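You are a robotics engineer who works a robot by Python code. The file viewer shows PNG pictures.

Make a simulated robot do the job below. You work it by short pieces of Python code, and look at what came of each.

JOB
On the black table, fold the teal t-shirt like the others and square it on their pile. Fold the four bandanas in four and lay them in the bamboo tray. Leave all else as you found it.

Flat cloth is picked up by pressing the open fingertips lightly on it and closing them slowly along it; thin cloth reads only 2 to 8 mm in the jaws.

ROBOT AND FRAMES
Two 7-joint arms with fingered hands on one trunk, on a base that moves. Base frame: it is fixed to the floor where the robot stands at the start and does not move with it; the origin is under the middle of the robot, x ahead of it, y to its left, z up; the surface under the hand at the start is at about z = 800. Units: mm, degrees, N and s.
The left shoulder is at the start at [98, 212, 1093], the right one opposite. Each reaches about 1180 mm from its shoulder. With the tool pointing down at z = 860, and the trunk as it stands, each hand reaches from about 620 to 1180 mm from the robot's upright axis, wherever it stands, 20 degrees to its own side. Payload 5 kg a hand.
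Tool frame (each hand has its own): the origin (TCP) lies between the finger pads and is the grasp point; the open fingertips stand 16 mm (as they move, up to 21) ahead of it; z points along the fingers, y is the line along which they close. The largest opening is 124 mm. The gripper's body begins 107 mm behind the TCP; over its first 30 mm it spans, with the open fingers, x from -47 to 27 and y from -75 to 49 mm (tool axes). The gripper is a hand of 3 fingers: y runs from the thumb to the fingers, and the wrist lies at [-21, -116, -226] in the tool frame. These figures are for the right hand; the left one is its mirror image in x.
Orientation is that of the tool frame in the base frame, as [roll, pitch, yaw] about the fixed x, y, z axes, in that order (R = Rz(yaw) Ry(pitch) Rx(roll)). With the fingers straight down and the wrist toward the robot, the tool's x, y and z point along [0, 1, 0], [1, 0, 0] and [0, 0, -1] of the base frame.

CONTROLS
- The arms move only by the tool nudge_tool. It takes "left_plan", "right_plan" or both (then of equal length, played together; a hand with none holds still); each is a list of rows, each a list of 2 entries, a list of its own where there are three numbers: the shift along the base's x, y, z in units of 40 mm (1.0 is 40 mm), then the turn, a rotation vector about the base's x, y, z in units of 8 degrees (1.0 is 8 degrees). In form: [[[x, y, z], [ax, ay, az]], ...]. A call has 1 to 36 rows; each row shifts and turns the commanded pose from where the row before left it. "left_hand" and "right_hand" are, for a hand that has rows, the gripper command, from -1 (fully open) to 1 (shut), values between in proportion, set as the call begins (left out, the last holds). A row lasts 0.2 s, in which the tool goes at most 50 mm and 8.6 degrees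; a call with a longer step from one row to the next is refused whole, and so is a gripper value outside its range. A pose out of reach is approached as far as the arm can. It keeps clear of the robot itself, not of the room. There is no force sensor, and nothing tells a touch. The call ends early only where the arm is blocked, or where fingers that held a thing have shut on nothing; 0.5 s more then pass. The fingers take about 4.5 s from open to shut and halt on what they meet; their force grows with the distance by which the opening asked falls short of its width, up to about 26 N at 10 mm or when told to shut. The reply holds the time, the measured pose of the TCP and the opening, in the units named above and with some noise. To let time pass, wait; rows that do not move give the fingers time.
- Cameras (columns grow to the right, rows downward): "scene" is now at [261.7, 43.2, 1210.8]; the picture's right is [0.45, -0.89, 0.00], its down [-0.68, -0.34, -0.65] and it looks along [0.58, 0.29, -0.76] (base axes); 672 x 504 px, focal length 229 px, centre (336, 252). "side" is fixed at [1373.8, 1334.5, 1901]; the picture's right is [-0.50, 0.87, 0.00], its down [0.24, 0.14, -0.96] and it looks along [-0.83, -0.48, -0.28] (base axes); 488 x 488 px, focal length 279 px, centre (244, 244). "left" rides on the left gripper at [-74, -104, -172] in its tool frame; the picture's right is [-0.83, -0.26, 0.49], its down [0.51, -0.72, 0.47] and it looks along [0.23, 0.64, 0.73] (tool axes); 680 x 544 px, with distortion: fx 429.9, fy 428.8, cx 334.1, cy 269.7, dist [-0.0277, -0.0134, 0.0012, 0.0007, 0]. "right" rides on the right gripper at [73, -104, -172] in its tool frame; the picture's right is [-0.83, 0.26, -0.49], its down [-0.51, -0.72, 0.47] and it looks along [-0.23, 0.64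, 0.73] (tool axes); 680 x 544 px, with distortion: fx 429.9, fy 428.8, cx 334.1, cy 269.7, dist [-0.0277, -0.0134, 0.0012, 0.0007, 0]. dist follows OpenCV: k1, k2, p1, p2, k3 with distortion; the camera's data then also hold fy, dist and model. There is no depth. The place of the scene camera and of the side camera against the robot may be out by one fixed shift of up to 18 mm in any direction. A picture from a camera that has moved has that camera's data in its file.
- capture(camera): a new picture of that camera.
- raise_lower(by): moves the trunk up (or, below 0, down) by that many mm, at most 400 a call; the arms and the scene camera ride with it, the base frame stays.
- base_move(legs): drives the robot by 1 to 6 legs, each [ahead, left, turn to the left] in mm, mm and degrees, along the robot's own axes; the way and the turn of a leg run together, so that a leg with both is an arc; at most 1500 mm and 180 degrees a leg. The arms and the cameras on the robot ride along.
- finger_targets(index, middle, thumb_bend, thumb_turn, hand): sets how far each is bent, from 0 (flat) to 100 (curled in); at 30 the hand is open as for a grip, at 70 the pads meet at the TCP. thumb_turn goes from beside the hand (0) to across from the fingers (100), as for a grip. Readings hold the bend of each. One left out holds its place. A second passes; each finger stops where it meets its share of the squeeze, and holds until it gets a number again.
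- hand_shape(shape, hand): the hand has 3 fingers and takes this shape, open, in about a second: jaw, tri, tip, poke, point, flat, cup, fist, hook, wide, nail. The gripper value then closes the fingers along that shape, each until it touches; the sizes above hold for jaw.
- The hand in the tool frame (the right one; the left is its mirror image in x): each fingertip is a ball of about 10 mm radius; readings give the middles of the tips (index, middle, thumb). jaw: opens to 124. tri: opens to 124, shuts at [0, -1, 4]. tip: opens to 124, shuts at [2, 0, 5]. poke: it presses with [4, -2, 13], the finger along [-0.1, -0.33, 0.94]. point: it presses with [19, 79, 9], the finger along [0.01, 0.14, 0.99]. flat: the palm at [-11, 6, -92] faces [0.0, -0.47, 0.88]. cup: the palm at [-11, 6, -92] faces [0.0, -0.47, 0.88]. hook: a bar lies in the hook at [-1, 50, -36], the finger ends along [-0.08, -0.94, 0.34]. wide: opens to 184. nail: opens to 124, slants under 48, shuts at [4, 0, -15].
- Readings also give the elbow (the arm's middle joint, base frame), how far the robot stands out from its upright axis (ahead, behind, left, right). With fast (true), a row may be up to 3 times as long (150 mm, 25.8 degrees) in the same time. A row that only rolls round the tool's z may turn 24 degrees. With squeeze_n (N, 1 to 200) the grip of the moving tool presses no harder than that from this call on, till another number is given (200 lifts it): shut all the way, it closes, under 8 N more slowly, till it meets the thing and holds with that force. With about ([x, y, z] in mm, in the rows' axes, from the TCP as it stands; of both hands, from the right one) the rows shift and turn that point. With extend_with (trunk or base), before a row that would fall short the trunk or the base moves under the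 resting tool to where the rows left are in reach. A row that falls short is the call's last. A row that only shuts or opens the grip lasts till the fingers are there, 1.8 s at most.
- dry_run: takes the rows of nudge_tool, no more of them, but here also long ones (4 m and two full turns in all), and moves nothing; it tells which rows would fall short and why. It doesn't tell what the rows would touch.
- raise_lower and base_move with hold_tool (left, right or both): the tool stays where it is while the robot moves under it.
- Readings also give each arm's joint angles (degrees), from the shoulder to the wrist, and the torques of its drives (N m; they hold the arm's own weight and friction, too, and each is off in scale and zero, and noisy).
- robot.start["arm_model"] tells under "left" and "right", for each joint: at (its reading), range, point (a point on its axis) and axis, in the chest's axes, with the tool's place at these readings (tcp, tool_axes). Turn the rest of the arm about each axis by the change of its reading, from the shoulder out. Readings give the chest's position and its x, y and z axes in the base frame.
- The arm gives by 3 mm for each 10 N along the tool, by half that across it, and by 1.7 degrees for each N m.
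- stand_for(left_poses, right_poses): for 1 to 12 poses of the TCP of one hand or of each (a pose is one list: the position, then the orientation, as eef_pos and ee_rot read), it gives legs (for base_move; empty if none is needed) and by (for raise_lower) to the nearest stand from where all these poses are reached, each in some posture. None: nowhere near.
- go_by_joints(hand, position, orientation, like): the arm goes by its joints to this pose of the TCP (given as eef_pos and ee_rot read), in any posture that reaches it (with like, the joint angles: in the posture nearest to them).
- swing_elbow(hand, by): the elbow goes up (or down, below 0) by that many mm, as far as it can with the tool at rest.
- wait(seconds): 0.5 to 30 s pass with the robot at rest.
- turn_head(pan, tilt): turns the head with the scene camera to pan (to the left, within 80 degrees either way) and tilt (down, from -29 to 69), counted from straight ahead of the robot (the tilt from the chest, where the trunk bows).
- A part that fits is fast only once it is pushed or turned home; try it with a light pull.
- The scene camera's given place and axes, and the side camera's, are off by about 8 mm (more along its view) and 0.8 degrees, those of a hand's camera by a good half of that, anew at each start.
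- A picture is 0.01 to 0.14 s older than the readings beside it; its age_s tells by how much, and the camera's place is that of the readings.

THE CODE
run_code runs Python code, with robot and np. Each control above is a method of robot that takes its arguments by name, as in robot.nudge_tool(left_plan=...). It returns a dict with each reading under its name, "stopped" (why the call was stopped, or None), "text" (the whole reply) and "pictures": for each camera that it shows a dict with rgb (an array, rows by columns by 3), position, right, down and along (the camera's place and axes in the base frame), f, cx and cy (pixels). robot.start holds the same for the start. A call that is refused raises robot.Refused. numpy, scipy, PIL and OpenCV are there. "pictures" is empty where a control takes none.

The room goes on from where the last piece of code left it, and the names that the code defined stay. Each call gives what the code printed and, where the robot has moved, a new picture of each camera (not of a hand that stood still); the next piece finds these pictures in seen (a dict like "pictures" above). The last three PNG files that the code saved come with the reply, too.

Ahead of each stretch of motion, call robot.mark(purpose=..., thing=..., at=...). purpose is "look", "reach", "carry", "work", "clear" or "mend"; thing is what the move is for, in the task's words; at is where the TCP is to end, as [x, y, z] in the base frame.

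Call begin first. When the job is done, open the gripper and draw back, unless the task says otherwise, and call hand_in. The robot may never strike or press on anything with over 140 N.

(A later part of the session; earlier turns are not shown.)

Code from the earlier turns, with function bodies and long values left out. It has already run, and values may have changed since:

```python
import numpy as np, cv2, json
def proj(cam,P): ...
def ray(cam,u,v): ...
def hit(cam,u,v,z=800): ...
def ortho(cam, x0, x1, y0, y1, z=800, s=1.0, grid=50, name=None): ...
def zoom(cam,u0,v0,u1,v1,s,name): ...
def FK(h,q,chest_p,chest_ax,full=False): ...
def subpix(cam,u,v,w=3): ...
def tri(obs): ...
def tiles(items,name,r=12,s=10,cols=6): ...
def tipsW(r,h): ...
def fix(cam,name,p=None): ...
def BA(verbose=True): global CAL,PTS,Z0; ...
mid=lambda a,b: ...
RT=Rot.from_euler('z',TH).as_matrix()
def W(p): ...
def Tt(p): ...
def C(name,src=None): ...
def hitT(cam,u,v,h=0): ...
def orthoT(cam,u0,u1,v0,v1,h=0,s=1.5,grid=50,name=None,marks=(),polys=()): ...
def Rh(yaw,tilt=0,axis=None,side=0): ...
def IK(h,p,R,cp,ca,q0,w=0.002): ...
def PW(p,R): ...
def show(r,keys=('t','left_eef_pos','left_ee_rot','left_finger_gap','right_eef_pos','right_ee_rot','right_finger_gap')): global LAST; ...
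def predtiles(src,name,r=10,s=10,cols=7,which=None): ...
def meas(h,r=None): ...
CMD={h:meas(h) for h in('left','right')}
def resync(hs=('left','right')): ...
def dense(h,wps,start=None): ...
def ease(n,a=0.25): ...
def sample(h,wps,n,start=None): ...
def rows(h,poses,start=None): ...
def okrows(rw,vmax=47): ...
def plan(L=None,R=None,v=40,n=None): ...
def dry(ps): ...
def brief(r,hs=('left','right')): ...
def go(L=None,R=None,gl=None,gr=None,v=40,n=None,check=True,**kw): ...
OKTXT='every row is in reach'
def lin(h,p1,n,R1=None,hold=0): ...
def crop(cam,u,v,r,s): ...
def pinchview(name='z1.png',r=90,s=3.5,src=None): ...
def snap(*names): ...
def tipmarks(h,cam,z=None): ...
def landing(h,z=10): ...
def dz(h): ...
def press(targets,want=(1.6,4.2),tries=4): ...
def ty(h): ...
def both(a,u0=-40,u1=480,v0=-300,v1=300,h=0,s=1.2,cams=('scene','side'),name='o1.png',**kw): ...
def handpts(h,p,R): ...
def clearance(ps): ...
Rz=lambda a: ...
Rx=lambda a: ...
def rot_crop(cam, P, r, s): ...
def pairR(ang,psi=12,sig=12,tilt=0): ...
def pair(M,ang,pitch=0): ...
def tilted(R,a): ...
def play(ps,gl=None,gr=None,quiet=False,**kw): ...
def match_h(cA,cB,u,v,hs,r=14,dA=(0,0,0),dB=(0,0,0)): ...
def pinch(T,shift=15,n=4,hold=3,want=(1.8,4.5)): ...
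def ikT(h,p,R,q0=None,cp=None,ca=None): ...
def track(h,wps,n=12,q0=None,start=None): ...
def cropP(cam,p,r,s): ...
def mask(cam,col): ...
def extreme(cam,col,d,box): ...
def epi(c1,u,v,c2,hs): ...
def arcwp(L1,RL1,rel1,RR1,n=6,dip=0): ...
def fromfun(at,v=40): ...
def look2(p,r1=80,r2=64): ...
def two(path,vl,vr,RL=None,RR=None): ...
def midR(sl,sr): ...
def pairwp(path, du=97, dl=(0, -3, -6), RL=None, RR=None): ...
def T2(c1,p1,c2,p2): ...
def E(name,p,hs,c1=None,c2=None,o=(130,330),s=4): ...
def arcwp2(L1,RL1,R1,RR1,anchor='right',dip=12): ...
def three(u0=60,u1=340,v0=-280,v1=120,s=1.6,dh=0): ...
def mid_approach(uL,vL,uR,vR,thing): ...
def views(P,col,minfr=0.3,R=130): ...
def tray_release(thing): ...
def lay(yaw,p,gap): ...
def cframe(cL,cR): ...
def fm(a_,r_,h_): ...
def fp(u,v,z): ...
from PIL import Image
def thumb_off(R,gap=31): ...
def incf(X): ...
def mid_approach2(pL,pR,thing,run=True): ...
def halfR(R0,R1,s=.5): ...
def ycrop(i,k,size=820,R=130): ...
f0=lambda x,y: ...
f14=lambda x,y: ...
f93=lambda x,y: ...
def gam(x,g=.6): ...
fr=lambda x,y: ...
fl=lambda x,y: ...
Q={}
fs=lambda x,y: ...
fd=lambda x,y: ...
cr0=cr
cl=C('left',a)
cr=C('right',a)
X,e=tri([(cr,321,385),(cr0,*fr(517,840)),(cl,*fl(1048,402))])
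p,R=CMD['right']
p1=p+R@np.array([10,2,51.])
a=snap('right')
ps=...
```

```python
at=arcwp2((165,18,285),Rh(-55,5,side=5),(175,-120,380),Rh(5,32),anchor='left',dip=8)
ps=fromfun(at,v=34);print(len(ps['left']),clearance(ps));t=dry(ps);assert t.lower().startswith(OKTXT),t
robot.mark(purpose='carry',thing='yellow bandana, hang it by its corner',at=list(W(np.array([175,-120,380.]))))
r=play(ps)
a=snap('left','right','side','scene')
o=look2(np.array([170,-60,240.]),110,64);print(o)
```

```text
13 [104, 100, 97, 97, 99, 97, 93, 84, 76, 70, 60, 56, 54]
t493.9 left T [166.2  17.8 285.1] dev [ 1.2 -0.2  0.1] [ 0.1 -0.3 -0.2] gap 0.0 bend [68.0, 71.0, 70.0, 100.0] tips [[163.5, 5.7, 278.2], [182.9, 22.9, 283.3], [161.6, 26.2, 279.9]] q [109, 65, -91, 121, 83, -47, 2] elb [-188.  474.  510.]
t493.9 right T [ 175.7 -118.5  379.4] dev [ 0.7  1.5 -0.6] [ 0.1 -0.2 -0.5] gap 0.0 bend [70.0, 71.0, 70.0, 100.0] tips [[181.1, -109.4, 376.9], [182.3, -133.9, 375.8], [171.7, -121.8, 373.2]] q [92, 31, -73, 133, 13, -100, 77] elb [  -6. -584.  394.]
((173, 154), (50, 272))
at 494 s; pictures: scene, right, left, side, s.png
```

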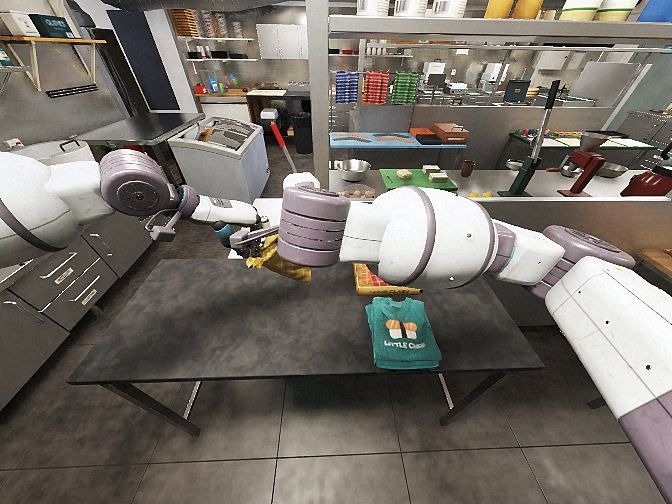

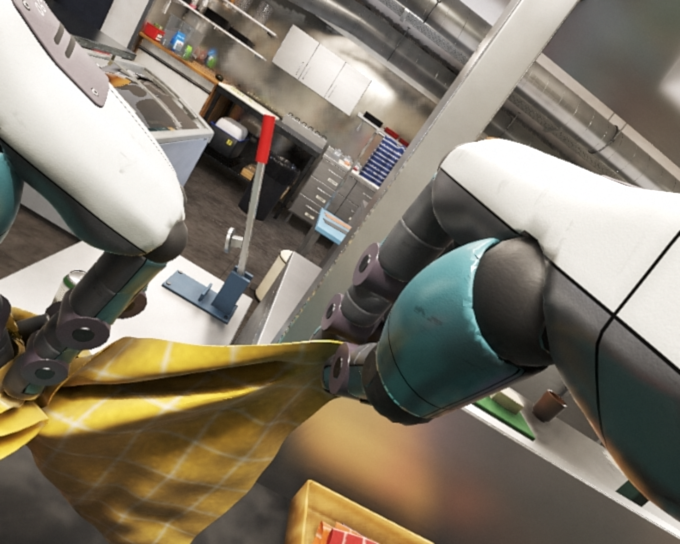

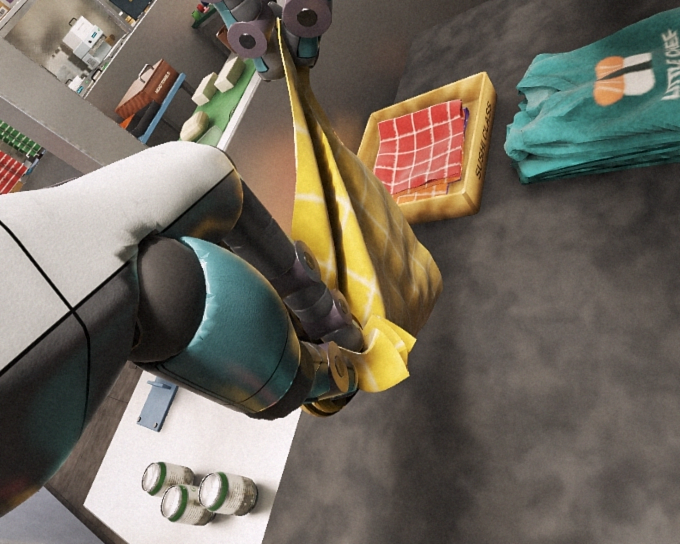

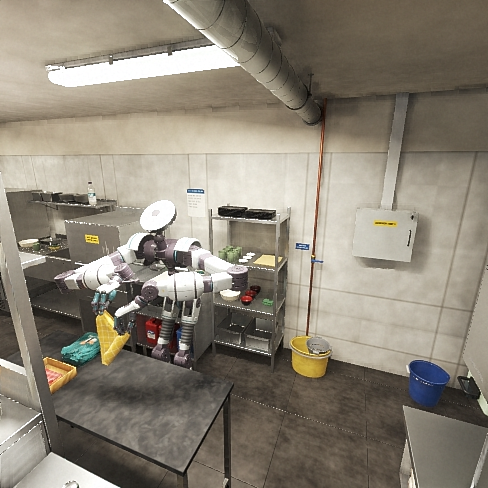

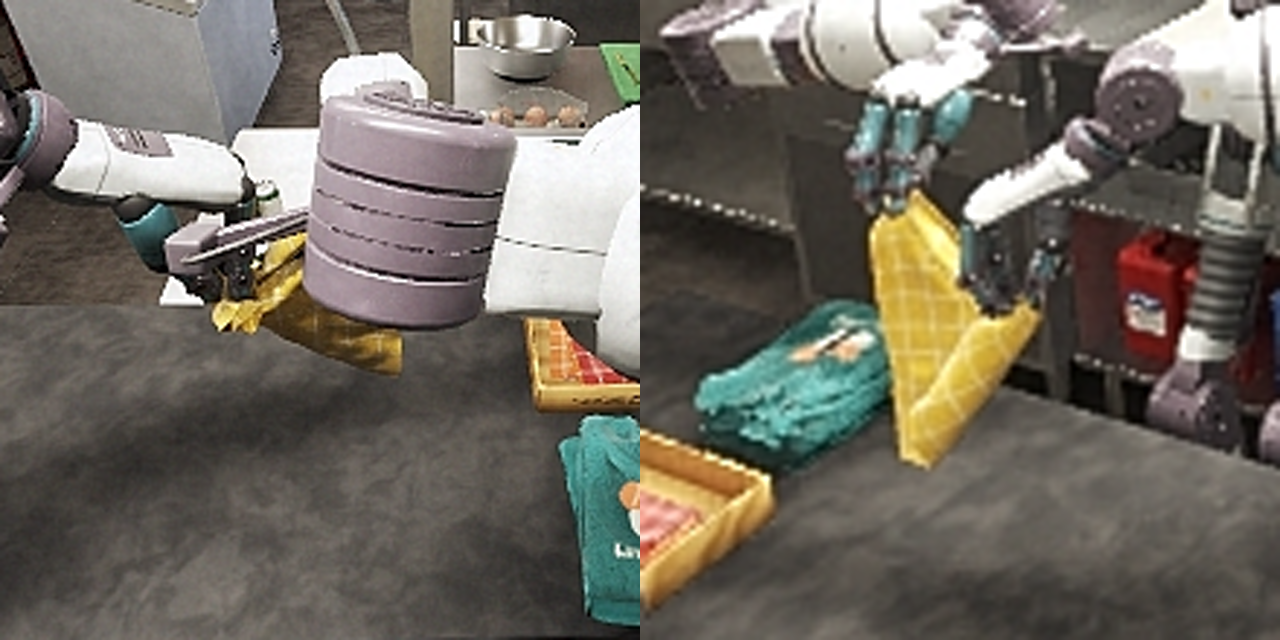

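```python
pl=CMD['left'][0]
Lw=[(pl+[-4,18,6],None),(np.array([145,50,255.]),Rh(-25,2,side=-25)),(np.array([125,25,195.]),Rh(10,0,side=-62))]
p2=plan(Lw,None,v=34);ps={'left':lin('left',pl,1,hold=3)+p2['left']}
print(len(ps['left']),clearance(ps));t=dry(ps);assert t.lower().startswith(OKTXT),t
robot.mark(purpose='reach',thing='yellow bandana, second corner',at=list(W(np.array([165,-90,130.]))))
r=play(ps,0.45,None)
a=snap('left','right','side','scene')
o=look2(np.array([170,-100,200.]),110,64);print(o)
```

```text
18 [54, 54, 54, 54, 66, 77, 90, 105, 119, 126, 134, 143, 152, 160, 167, 173, 177, 179]
t499.5 left T [125.7  25.6 195.6] dev [0.7 0.6 0.6] [ 0.2 -0.1 -0.1] gap 33.2 bend [59.0, 59.0, 60.0, 100.0] tips [[153.8, 22.3, 200.0], [152.3, 33.6, 179.4], [98.5, 17.8, 193.3]] q [57, 77, -65, 126, 14, -12, 126] elb [-323.  513.  410.]
((189, 164), (45, 277))
at 500 s; pictures: scene, left, side, s.png
```

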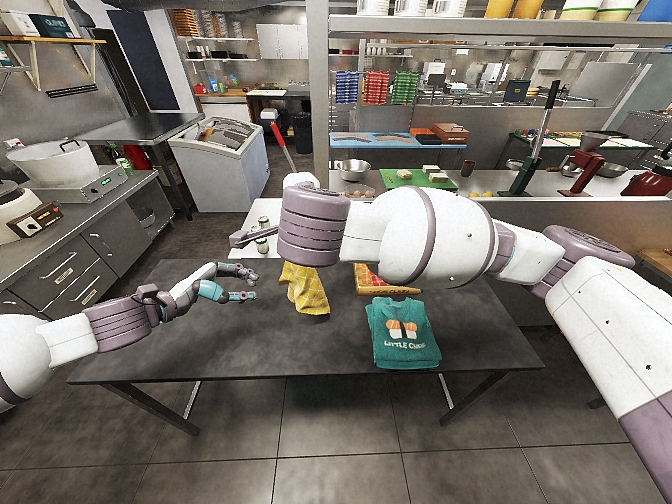

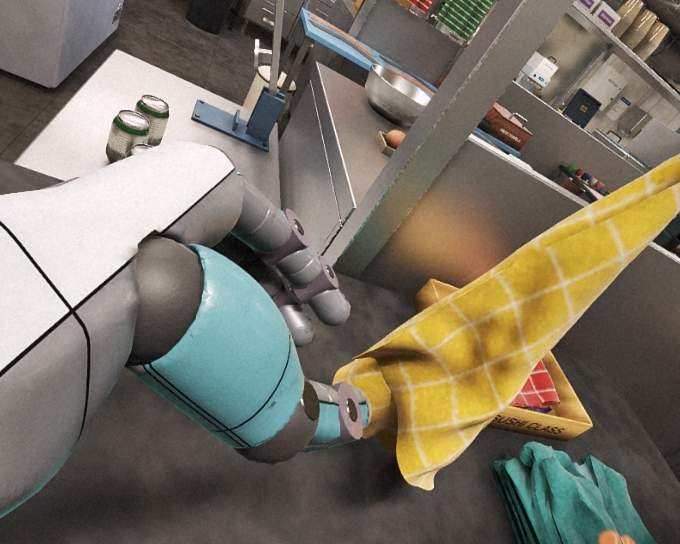

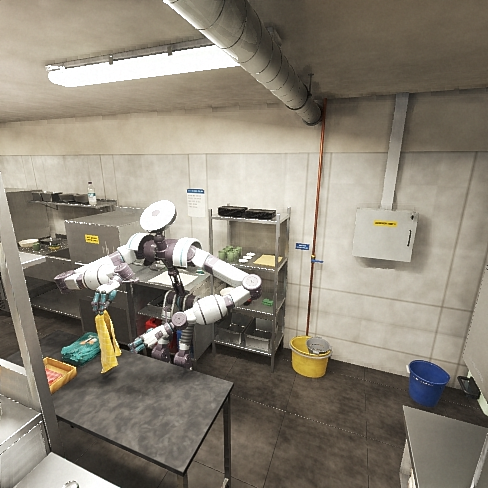

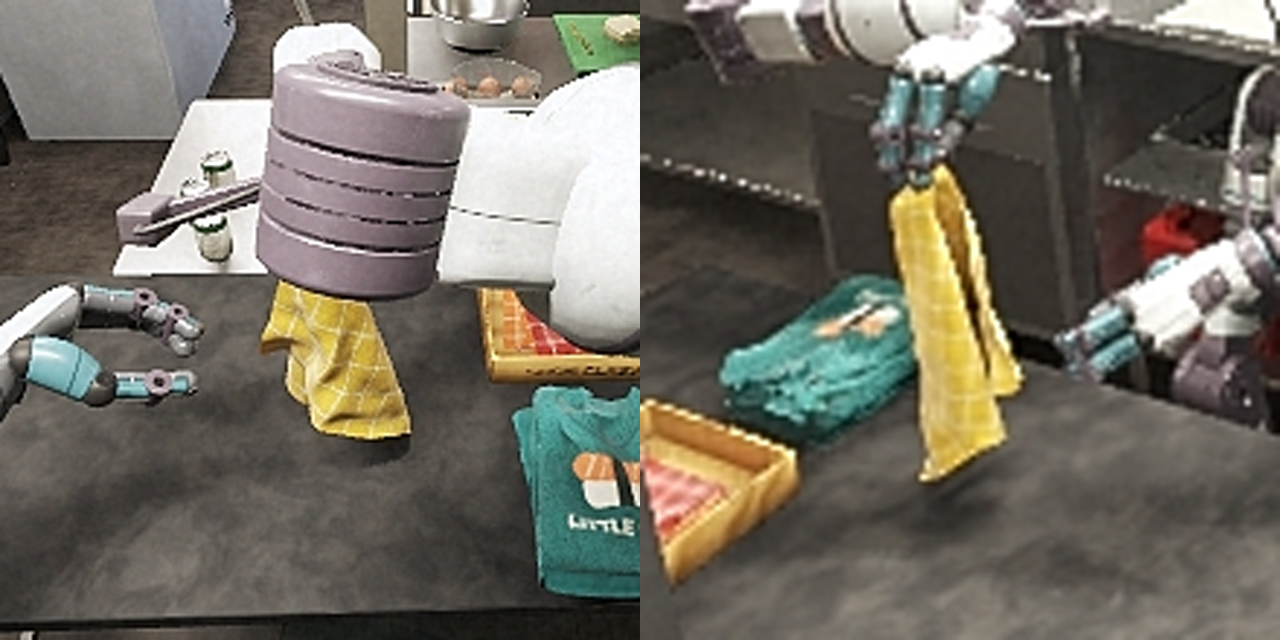

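```python
a=snap('left','right','side','scene')
cl=C('left',a);cr=C('right',a);cs=C('scene',a);cd=C('side',a)
Image.fromarray(a['left']['rgb']).crop((320,140,680,510)).resize((1260,1295),Image.LANCZOS).save('l_c.png')
i2=Image.fromarray(a['scene']['rgb']).crop((265,250,345,330)).resize((800,800),Image.LANCZOS)
i3=Image.fromarray(a['side']['rgb']).crop((70,302,150,382)).resize((800,800),Image.LANCZOS)
Image.fromarray(np.hstack([i2,i3])).save('c.png')
Image.fromarray(a['right']['rgb']).save('r_now.png')
```

```text
at 500 s; pictures: l_c.png, c.png, r_now.png
```

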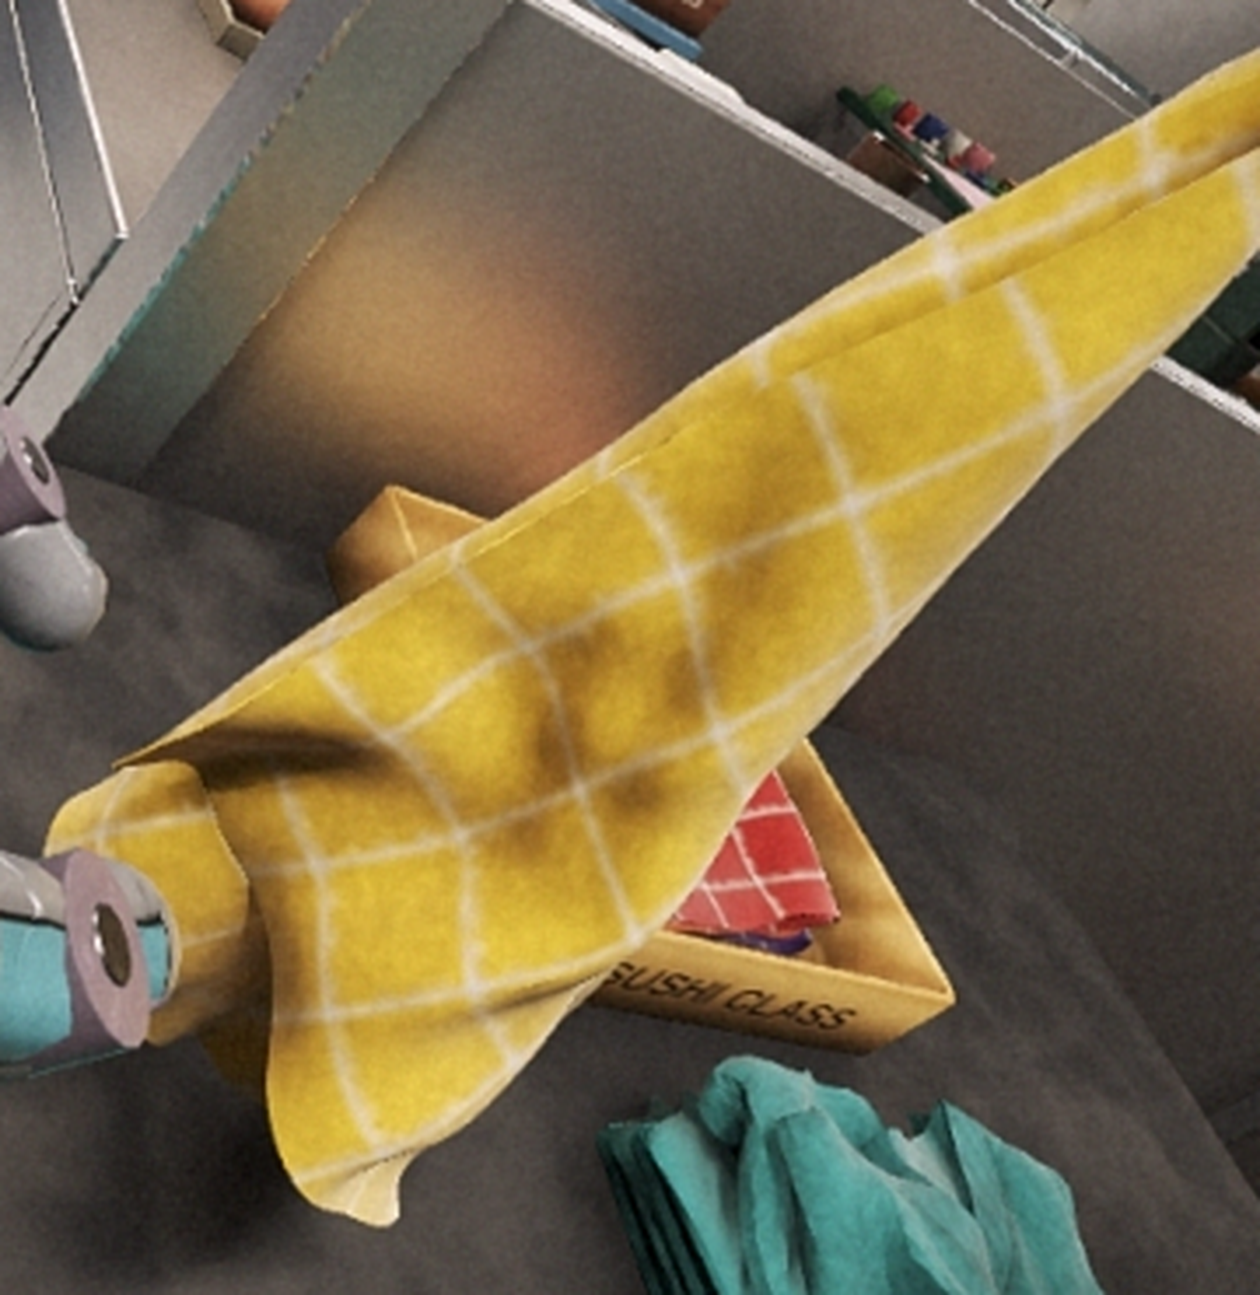

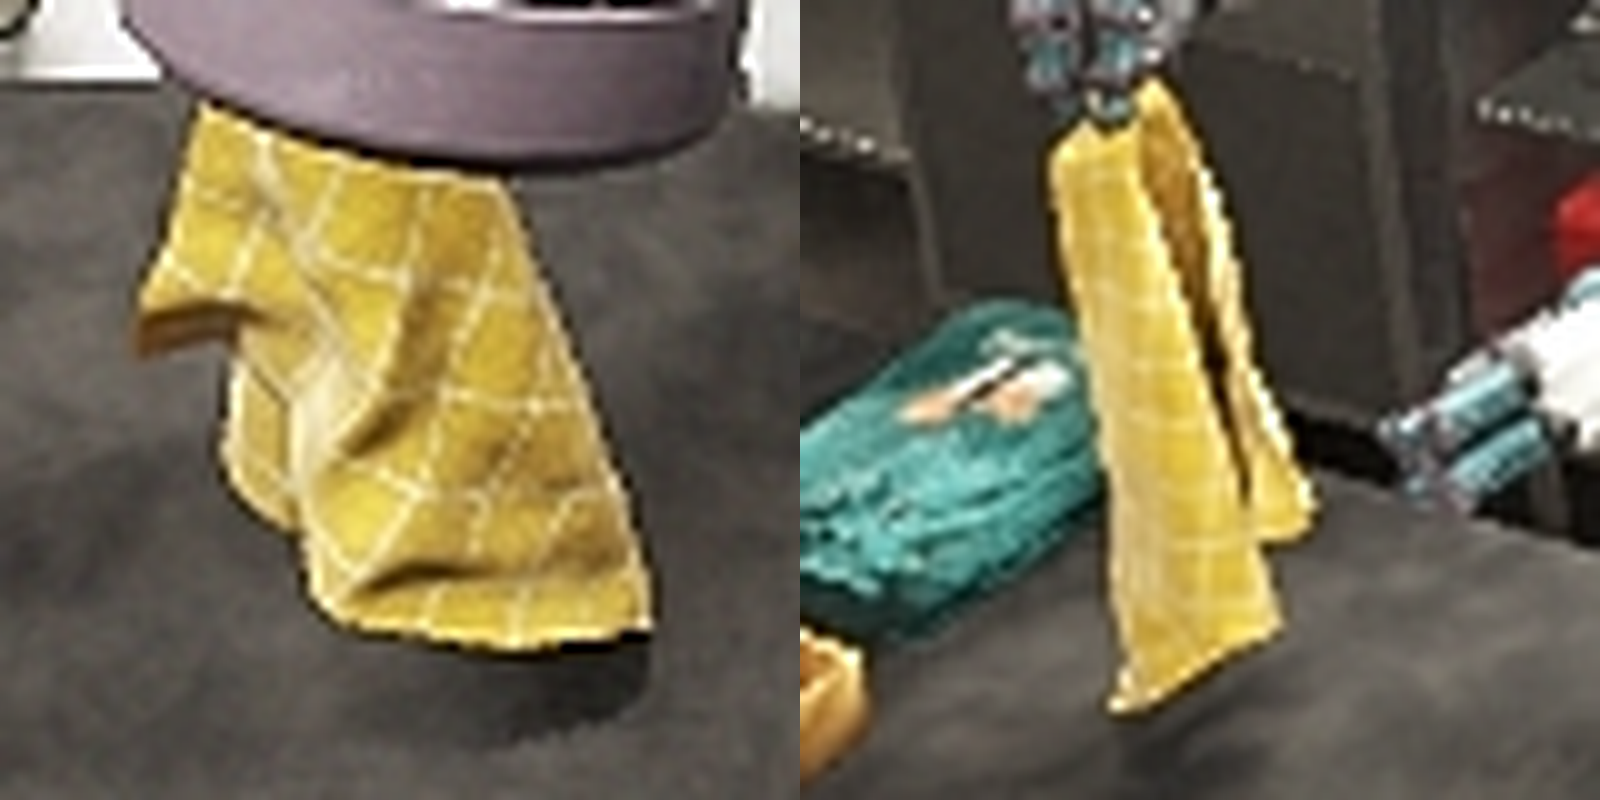

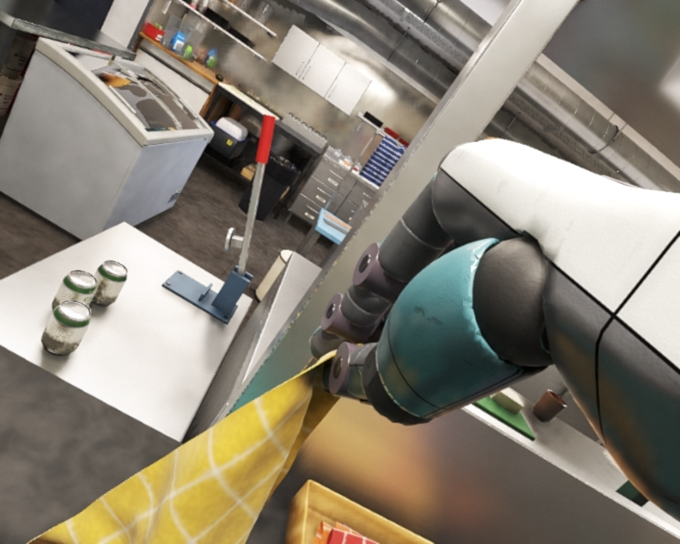

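```python
fl=lambda x,y:(320+x/3.5-.36,140+y/3.5-.36);fs=lambda x,y:(265+x/10-.45,250+y/10-.45);fd=lambda x,y:(70+(x-800)/10-.45,302+y/10-.45)
print('tip',T2(cl,fl(113,768),cs,fs(136,357)),T2(cl,fl(113,768),cd,fd(1312,525)))
print('bend',T2(cl,fl(230,712),cs,fs(145,305)))
print('far corner',T2(cl,fl(48,840),cd,fd(1280,625)),T2(cl,fl(48,840),cs,fs(225,470)))
print('bottom',T2(cl,fl(392,1225),cs,fs(648,628)),T2(cs,fs(648,628),cd,fd(1115,712)))
for p in[(113,768),(230,712),(320,655),(455,560),(620,475),(800,375),(1010,283),(195,765),(240,880),(280,780),(390,738),(320,865),(465,835)]:
    X0=cl['position'];out=[]
    for v_ in(-50,-70,-90,-110):
        A=hitT(cl,*fl(*p),100);O=Tt(X0);X=O+(A-O)*(v_-O[1])/(A[1]-O[1])
        q=proj(cs,W(X));q2=proj(cd,W(X))
        out.append((X.round().astype(int).tolist(),[round((q[0]-265+.45)*10),round((q[1]-250+.45)*10)],[round((q2[0]-70+.45)*10+800),round((q2[1]-302+.45)*10)]))
    print(p,out)
Image.fromarray(gam(Image.fromarray(a['left']['rgb']).crop((320,290,470,440)).resize((1050,1050),Image.LANCZOS),.7)).save('l_c.png')
```

```text
tip (array([179., -31., 142.]), [2.0, 2.0]) (array([174., -29., 145.]), [0.6, 0.6])
bend (array([174., -39., 171.]), [1.6, 1.6])
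far corner (array([191., -44.,  94.]), [1.6, 1.6]) (array([191., -49.,  85.]), [6.1, 6.1])
bottom (array([ 146., -180.,   39.]), [6.5, 6.5]) (array([ 186., -181.,  -11.]), [0.4, 0.4])
(113, 768) [([198, -50, 116], [175, 2544], [1844, 744]), ([647, -70, 570], [479, -1605], [-122, 228]), ([328, -90, -24], [214, 1987], [1759, 1079]), ([602, -110, 602], [812, -1703], [-71, -6])]
(230, 712) [([355, -50, 21], [-31, 1768], [1821, 1149]), ([450, -70, 742], [975, -2531], [383, -515]), ([495, -90, -76], [83, 1327], [1640, 1552]), ([396, -110, 746], [1562, -2679], [527, -608])]
(320, 655) [([532, -50, -8], [-42, 1061], [1610, 1679]), ([264, -70, 814], [2406, -4887], [913, -825]), ([655, -90, -60], [104, 766], [1301, 2120]), ([231, -110, 784], [4194, -5469], [1032, -809])]
(455, 560) [([662, -50, 64], [41, 530], [1189, 2138]), ([139, -70, 807], [-102646, -102496], [1325, -886]), ([742, -90, 53], [207, 350], [785, 2465]), ([151, -110, 756], [-102646, -102496], [1385, -816])]
(620, 475) [([693, -50, 176], [192, 211], [722, 2243]), ([108, -70, 765], [-102646, -102496], [1597, -842]), ([718, -90, 183], [375, 131], [403, 2279]), ([170, -110, 715], [-102646, -102496], [1592, -748])]
(800, 375) [([632, -50, 274], [400, 107], [507, 1883]), ([172, -70, 738], [-102646, -102496], [1731, -769]), ([610, -90, 282], [598, 133], [410, 1689]), ([273, -110, 704], [-5734, -4218], [1639, -665])]
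(1010, 283) [([494, -50, 329], [641, 275], [677, 1301]), ([297, -70, 749], [-7871, -5935], [1704, -703]), ([445, -90, 332], [850, 429], [732, 1080]), ([414, -110, 735], [-2242, -3095], [1486, -596])]
(195, 765) [([324, -50, 356], [877, 770], [1028, 802]), ([567, -70, 330], [-529, -394], [1353, 428]), ([278, -90, 339], [1065, 1091], [1120, 673]), ([690, -110, 267], [-172, -519], [940, 830])]
(240, 880) [([171, -50, 389], [1020, 1667], [1376, 452]), ([636, -70, 333], [-285, -711], [935, 727]), ([154, -90, 328], [1097, 2099], [1454, 455]), ([712, -110, 315], [18, -813], [446, 973])]
(280, 780) [([91, -50, 336], [816, 2818], [1658, 378]), ([716, -70, 442], [6, -1206], [180, 762]), ([129, -90, 245], [735, 2797], [1686, 492]), ([739, -110, 458], [289, -1285], [-223, 745])]
(390, 738) [([112, -50, 243], [292, 3065], [1836, 498]), ([647, -70, 603], [298, -1741], [-76, 184]), ([196, -90, 153], [259, 2541], [1806, 690]), ([623, -110, 626], [636, -1822], [-156, 14])]
(320, 865) [([214, -50, 95], [-40, 2381], [1906, 838]), ([505, -70, 700], [730, -2196], [226, -335]), ([325, -90, -4], [52, 1851], [1803, 1136]), ([455, -110, 715], [1205, -2320], [335, -471])]
(465, 835) [([349, -50, 56], [-146, 1582], [1832, 1204]), ([336, -70, 796], [1563, -3505], [706, -739]), ([460, -90, -2], [9, 1183], [1627, 1537]), ([285, -110, 783], [2630, -3887], [850, -768])]
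at 500 s; pictures: l_c.png
```

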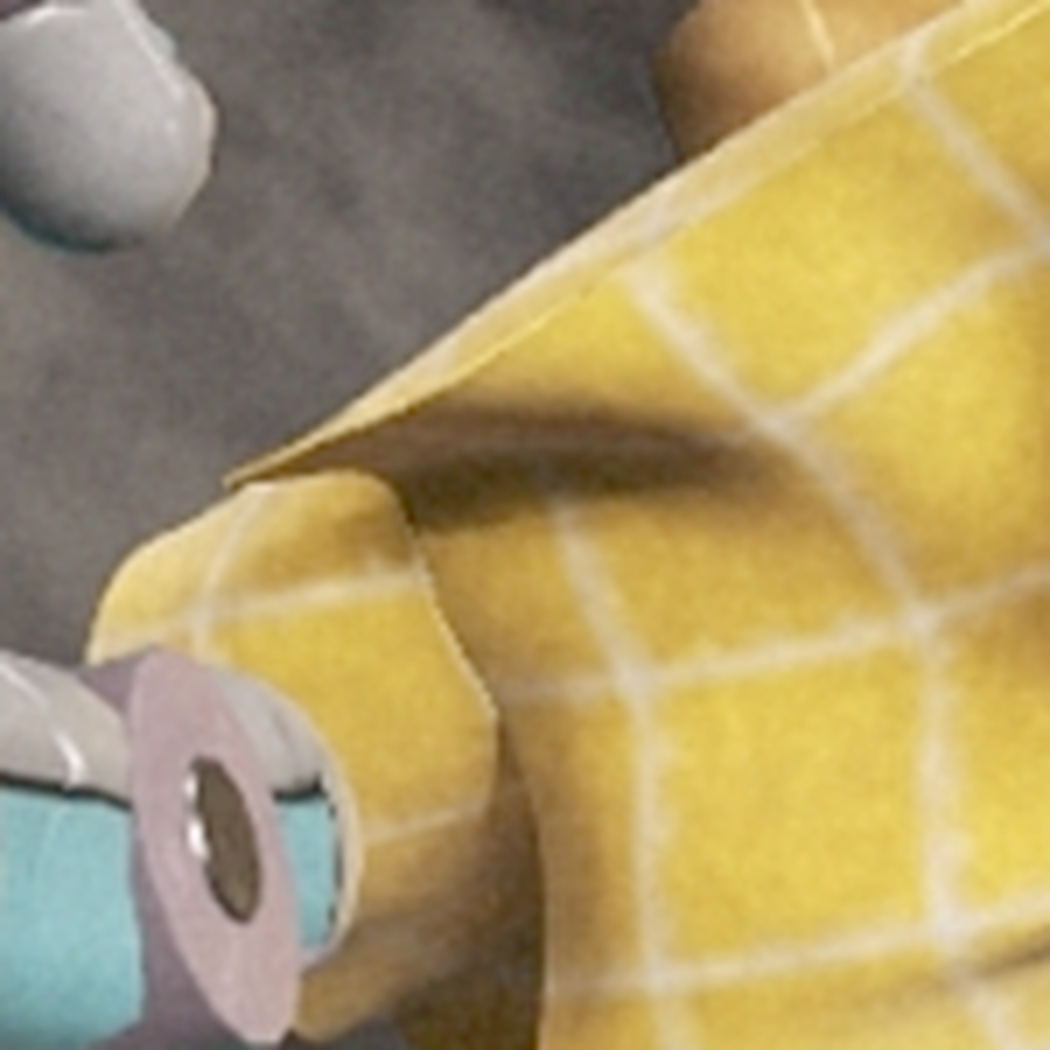

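```python
print(O,A)
import types
used=set()
def names(co):
    s=set(co.co_names)
    for c in co.co_consts:
        if isinstance(c,types.CodeType): s|=names(c)
    return s
for k_,f_ in list(globals().items()):
    if isinstance(f_,types.FunctionType) and f_.__globals__ is globals():
        for n in names(f_.__code__):
            if n in globals() and not callable(globals()[n]) and not isinstance(globals()[n],types.ModuleType): used.add(n)
print(sorted(used))
```

```text
[268.35560161 -87.31046062 801.        ] [ 904.67153138 -961.34815898  100.        ]
['AM', 'CAL', 'CMD', 'HIST', 'KN', 'LAST', 'M0', 'O', 'OKTXT', 'PL', 'PTS', 'RL0', 'RR0', 'RT', 'Ry', 'T', 'TIPS', 'Z0', 'ZT', 'a', 'ang', 'cl', 'cr', 'items', 'o_', 'off', 'pL0', 'pR0', 'r_', 'robot', 'seen', 'x']
at 500 s; pictures: none, as the robot has not moved
```

```python
Ot=O.copy()
for i in range(52): Ot=np.array(cl['position'])-Ot@RT.T
print(Ot)
O=Ot
O_SAVE=O.copy();RT_SAVE=RT.copy()
print(meas('left')[0],meas('right')[0],CMD['left'][0],CMD['right'][0])
def rayv(cam,px,v_):
    c0=Tt(cam['position']);b0=hitT(cam,*px,100);return c0+(b0-c0)*(v_-c0[1])/(b0[1]-c0[1])
for p in[(113,768),(230,712),(320,655),(455,560),(620,475),(800,375),(195,765),(240,880),(280,780),(390,738),(320,865),(465,835)]:
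    out=[]
    for v_ in(-30,-50,-70,-90,-110):
        X=rayv(cl,fl(*p),v_)
        q=proj(cs,W(X));q2=proj(cd,W(X))
        out.append((X.round().astype(int).tolist(),[round((q[0]-265+.45)*10),round((q[1]-250+.45)*10)],[round((q2[0]-70+.45)*10+800),round((q2[1]-302+.45)*10)]))
    print(p,out)
```

```text
[442.8 173.3 801. ]
[125.67364111  25.61124619 195.6       ] [ 175.3897301  -118.49271106  379.9       ] [125.  25. 195.] [ 175. -120.  380.]
(113, 768) [([176, -30, 143], [130, 371], [1310, 530]), ([198, -50, 116], [220, 368], [1252, 591]), ([221, -70, 90], [301, 365], [1194, 653]), ([244, -90, 64], [375, 362], [1135, 715]), ([267, -110, 38], [442, 359], [1076, 778])]
(230, 712) [([163, -30, 180], [103, 320], [1320, 455]), ([184, -50, 158], [196, 312], [1263, 506]), ([206, -70, 137], [280, 305], [1206, 557]), ([227, -90, 115], [357, 299], [1149, 608]), ([248, -110, 94], [428, 293], [1091, 661])]
(320, 655) [([157, -30, 204], [85, 275], [1322, 407]), ([178, -50, 186], [179, 263], [1266, 452]), ([198, -70, 168], [266, 253], [1210, 496]), ([219, -90, 150], [346, 243], [1153, 542]), ([239, -110, 132], [419, 234], [1095, 587])]
(455, 560) [([151, -30, 237], [60, 208], [1324, 347]), ([171, -50, 223], [157, 190], [1268, 383]), ([191, -70, 209], [246, 173], [1211, 420]), ([210, -90, 195], [329, 158], [1154, 456]), ([230, -110, 181], [406, 143], [1096, 494])]
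(620, 475) [([141, -30, 267], [31, 152], [1332, 285]), ([159, -50, 257], [131, 127], [1277, 312]), ([178, -70, 247], [224, 105], [1221, 340]), ([196, -90, 237], [310, 84], [1165, 369]), ([214, -110, 227], [391, 65], [1109, 397])]
(800, 375) [([133, -30, 295], [4, 93], [1338, 230]), ([150, -50, 288], [106, 62], [1283, 250]), ([167, -70, 282], [201, 34], [1229, 270]), ([184, -90, 275], [291, 7], [1174, 291]), ([202, -110, 269], [375, -19], [1118, 312])]
(195, 765) [([160, -30, 167], [108, 358], [1327, 472]), ([181, -50, 144], [200, 353], [1272, 524]), ([201, -70, 121], [284, 349], [1216, 578]), ([222, -90, 98], [361, 345], [1161, 631]), ([243, -110, 75], [431, 341], [1104, 685])]
(240, 880) [([133, -30, 172], [89, 422], [1364, 433]), ([150, -50, 150], [184, 423], [1315, 480]), ([167, -70, 128], [270, 423], [1266, 526]), ([185, -90, 105], [350, 423], [1216, 573]), ([202, -110, 83], [423, 423], [1167, 621])]
(280, 780) [([143, -30, 188], [86, 356], [1347, 419]), ([162, -50, 167], [181, 351], [1294, 465]), ([180, -70, 147], [267, 347], [1242, 510]), ([199, -90, 127], [347, 343], [1189, 556]), ([218, -110, 106], [421, 339], [1136, 602])]
(390, 738) [([134, -30, 213], [64, 319], [1354, 367]), ([151, -50, 196], [161, 311], [1303, 406]), ([169, -70, 179], [250, 303], [1252, 444]), ([186, -90, 162], [333, 296], [1200, 483]), ([204, -110, 145], [409, 289], [1148, 522])]
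(320, 865) [([124, -30, 192], [72, 402], [1372, 393]), ([141, -50, 172], [168, 400], [1324, 434]), ([157, -70, 152], [257, 399], [1276, 475]), ([173, -90, 132], [338, 398], [1227, 517]), ([189, -110, 112], [414, 396], [1179, 558])]
(465, 835) [([112, -30, 221], [44, 366], [1383, 332]), ([126, -50, 205], [143, 361], [1337, 365]), ([141, -70, 189], [234, 357], [1290, 398]), ([156, -90, 173], [320, 353], [1243, 431]), ([170, -110, 157], [399, 349], [1197, 465])]
at 500 s; pictures: none, as the robot has not moved
```

```python
Rw=[(np.array([178,-125,385.]),Rh(5,24,side=38))]
ps=plan(None,Rw,v=25);print(len(ps['right']),clearance(ps));t=dry(ps);print(t[:150]);assert t.lower().startswith(OKTXT)
robot.mark(purpose='work',thing='yellow bandana, free the second corner',at=list(W(Rw[-1][0])))
r=play(ps)
a=snap('left','right','side','scene')
cl=C('left',a);cr=C('right',a);cs=C('scene',a);cd=C('side',a)
Image.fromarray(a['left']['rgb']).crop((280,140,680,510)).resize((1400,1295),Image.LANCZOS).save('l_c.png')
i2=Image.fromarray(a['scene']['rgb']).crop((255,240,335,320)).resize((800,800),Image.LANCZOS)
i3=Image.fromarray(a['side']['rgb']).crop((70,302,150,382)).resize((800,800),Image.LANCZOS)
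Image.fromarray(np.hstack([i2,i3])).save('c.png')
```

```text
6 [192, 199, 200, 202, 203, 204]
every row is in reach
right fingertips at the last pose, as now bent (base frame): [[639.0, 89.0, 1189.0], [649.0, 72.0, 1174.0], [634.0, 77.0, 1179.0
t501.8 right T [ 178.9 -123.3  384.7] dev [ 0.9  1.7 -0.3] [-0.3  0.1 -0.2] gap 0.0 bend [70.0, 71.0, 70.0, 100.0] tips [[181.0, -113.4, 387.1], [187.9, -131.4, 372.7], [174.4, -124.2, 378.1]] q [78, 46, -59, 131, 30, -56, 85] elb [-106. -693.  349.]
at 503 s; pictures: scene, right, side, l_c.png, c.png
```

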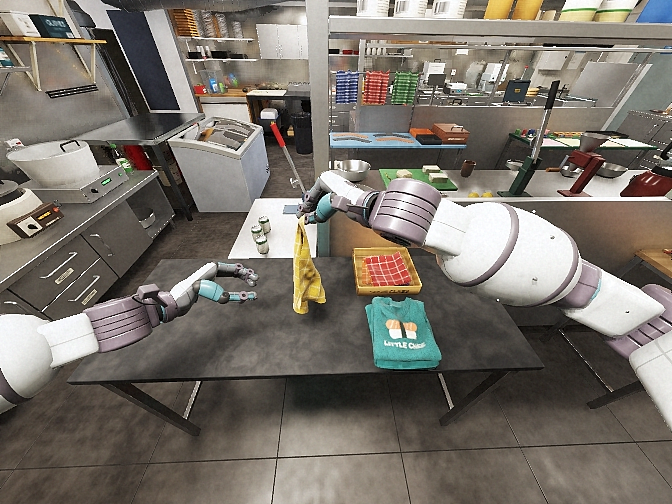

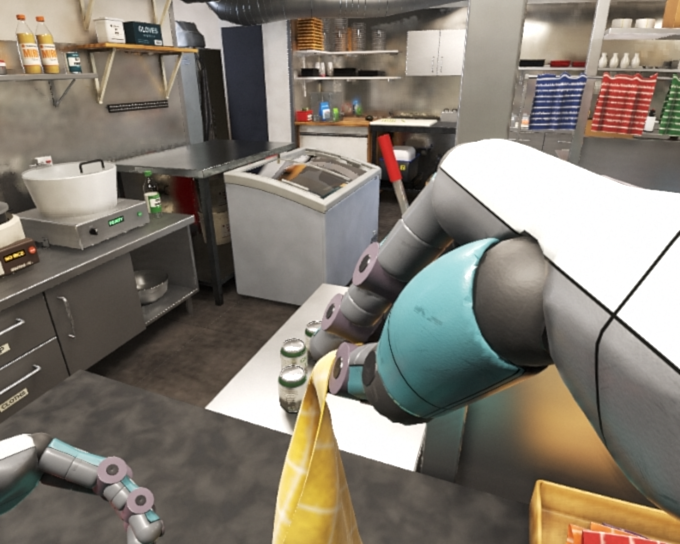

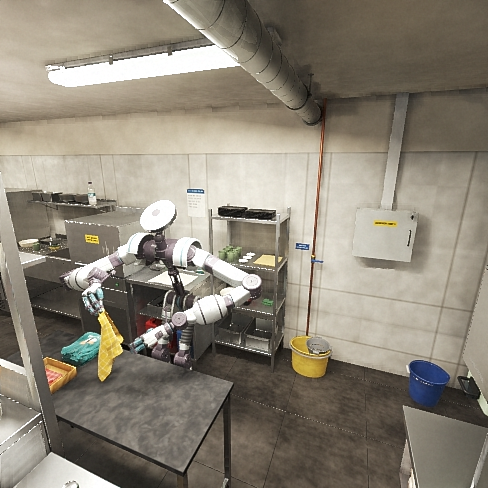

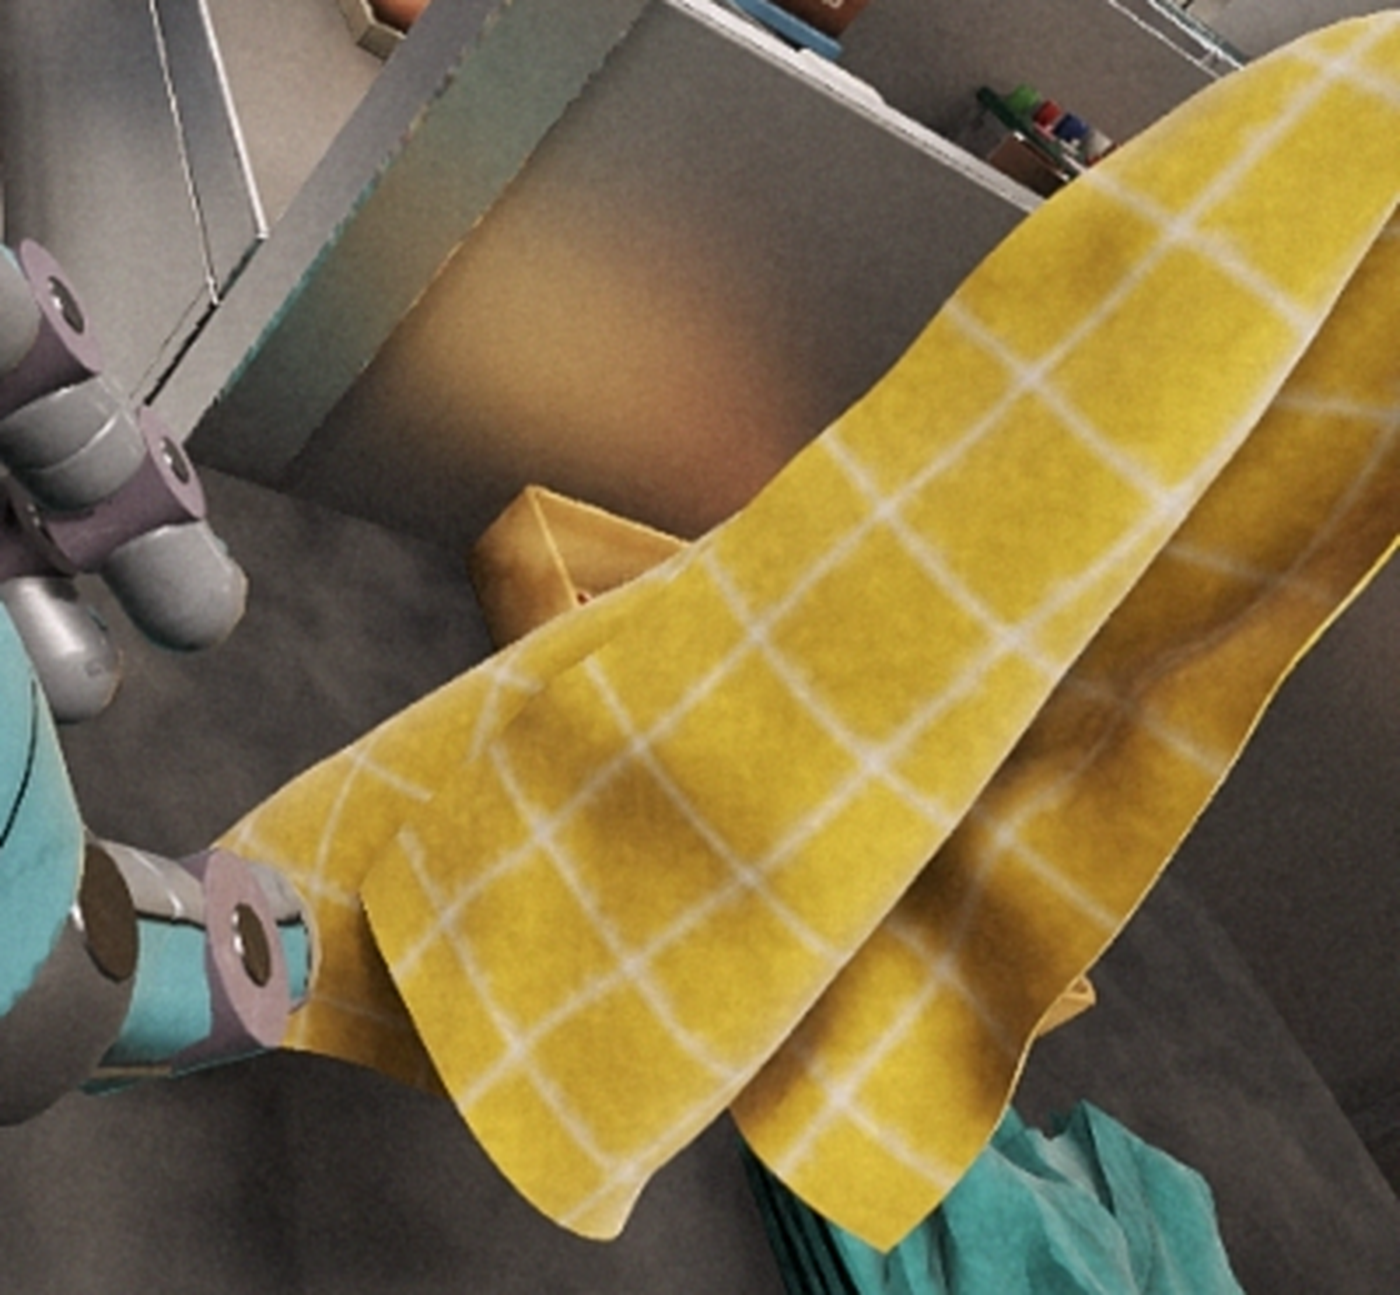

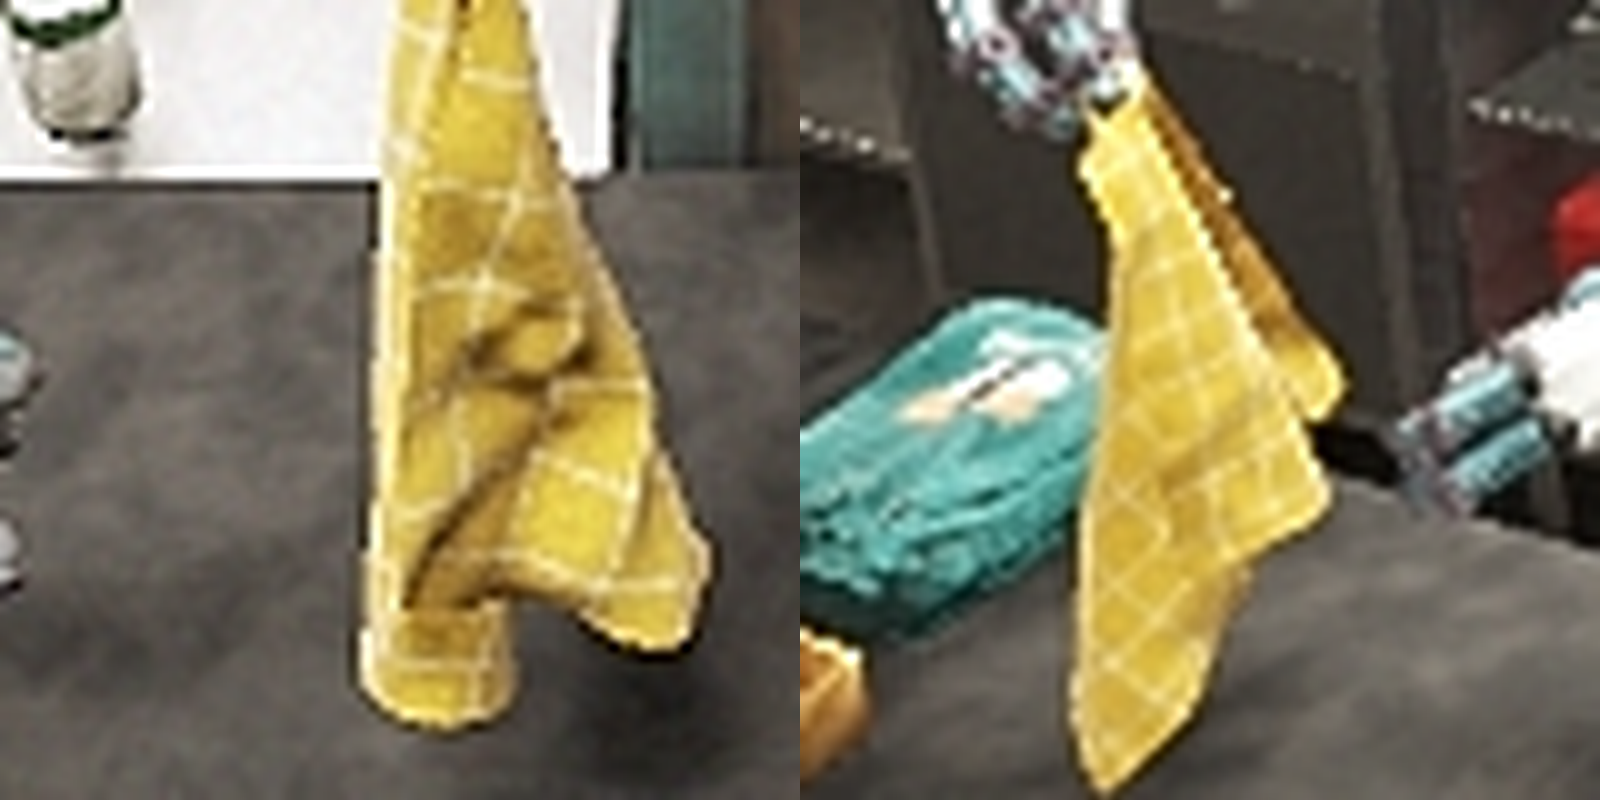

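```python
a=snap('left','right','side','scene')
cl=C('left',a);cr=C('right',a);cs=C('scene',a);cd=C('side',a)
Image.fromarray(a['left']['rgb']).crop((300,270,560,510)).resize((1300,1200),Image.LANCZOS).save('l_c.png')
i2=Image.fromarray(a['scene']['rgb']).crop((255,240,335,320)).resize((800,800),Image.LANCZOS)
i3=Image.fromarray(a['side']['rgb']).crop((70,302,150,382)).resize((800,800),Image.LANCZOS)
Image.fromarray(np.hstack([i2,i3])).save('c.png')
fl=lambda x,y:(280+x/3.5-.36,140+y/3.5-.36);fs=lambda x,y:(255+x/10-.45,240+y/10-.45)
for p in[(362,890),(405,828),(495,738),(590,660),(705,555),(440,925),(540,835),(515,1055),(632,968),(620,1240),(885,1250),(315,890),(355,755),(215,850)]:
    out=[]
    for v_ in(-70,-85,-100,-115):
        X=rayv(cl,fl(*p),v_)
        q=proj(cs,W(X));q2=proj(cd,W(X))
        out.append((X.round().astype(int).tolist(),[round((q[0]-255+.45)*10),round((q[1]-240+.45)*10)],[round((q2[0]-70+.45)*10+800),round((q2[1]-302+.45)*10)]))
    print(p,out)
```

```text
(362, 890) [([169, -70, 121], [374, 534], [1265, 538]), ([182, -85, 104], [434, 535], [1228, 574]), ([195, -100, 87], [490, 535], [1191, 611]), ([208, -115, 69], [543, 536], [1154, 647])]
(405, 828) [([173, -70, 139], [369, 484], [1254, 515]), ([187, -85, 123], [429, 482], [1216, 550]), ([200, -100, 107], [486, 481], [1178, 584]), ([214, -115, 91], [539, 479], [1139, 619])]
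(495, 738) [([175, -70, 171], [357, 409], [1245, 465]), ([188, -85, 157], [419, 403], [1205, 496]), ([202, -100, 144], [477, 398], [1166, 527]), ([215, -115, 130], [532, 394], [1126, 558])]
(590, 660) [([173, -70, 199], [345, 345], [1240, 416]), ([186, -85, 188], [408, 336], [1200, 443]), ([200, -100, 177], [467, 328], [1160, 470]), ([213, -115, 166], [524, 320], [1120, 497])]
(705, 555) [([173, -70, 231], [330, 264], [1233, 363]), ([186, -85, 222], [395, 251], [1192, 386]), ([200, -100, 213], [456, 239], [1151, 409]), ([213, -115, 205], [515, 228], [1110, 432])]
(440, 925) [([149, -70, 142], [359, 543], [1289, 482]), ([160, -85, 126], [420, 544], [1254, 513]), ([172, -100, 111], [479, 545], [1219, 545]), ([183, -115, 95], [534, 546], [1184, 576])]
(540, 835) [([150, -70, 174], [346, 468], [1280, 432]), ([162, -85, 161], [409, 465], [1245, 459]), ([173, -100, 148], [469, 463], [1209, 487]), ([185, -115, 135], [525, 460], [1173, 515])]
(515, 1055) [([117, -70, 153], [341, 612], [1332, 430]), ([126, -85, 138], [405, 617], [1301, 457]), ([135, -100, 123], [466, 621], [1270, 484]), ([144, -115, 108], [524, 625], [1239, 510])]
(632, 968) [([117, -70, 185], [327, 537], [1325, 379]), ([126, -85, 172], [393, 538], [1293, 403]), ([136, -100, 160], [455, 539], [1261, 426]), ([145, -115, 148], [515, 540], [1229, 449])]
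(620, 1240) [([81, -70, 165], [320, 699], [1379, 373]), ([87, -85, 151], [387, 709], [1352, 395]), ([93, -100, 137], [450, 718], [1325, 417]), ([100, -115, 123], [511, 726], [1299, 439])]
(885, 1250) [([63, -70, 210], [286, 652], [1394, 284]), ([68, -85, 200], [357, 660], [1368, 299]), ([73, -100, 189], [425, 667], [1342, 314]), ([77, -115, 179], [490, 674], [1317, 329])]
(315, 890) [([178, -70, 105], [383, 543], [1256, 574]), ([192, -85, 87], [441, 544], [1218, 614]), ([205, -100, 68], [496, 545], [1180, 653]), ([219, -115, 50], [548, 546], [1141, 692])]
(355, 755) [([199, -70, 129], [382, 440], [1218, 563]), ([215, -85, 112], [440, 436], [1176, 602]), ([230, -100, 95], [495, 433], [1134, 641]), ([246, -115, 78], [547, 430], [1092, 680])]
(215, 850) [([210, -70, 69], [405, 534], [1216, 674]), ([227, -85, 47], [461, 535], [1174, 721]), ([243, -100, 26], [512, 535], [1132, 769]), ([259, -115, 5], [561, 536], [1090, 817])]
at 506 s; pictures: l_c.png, c.png
```

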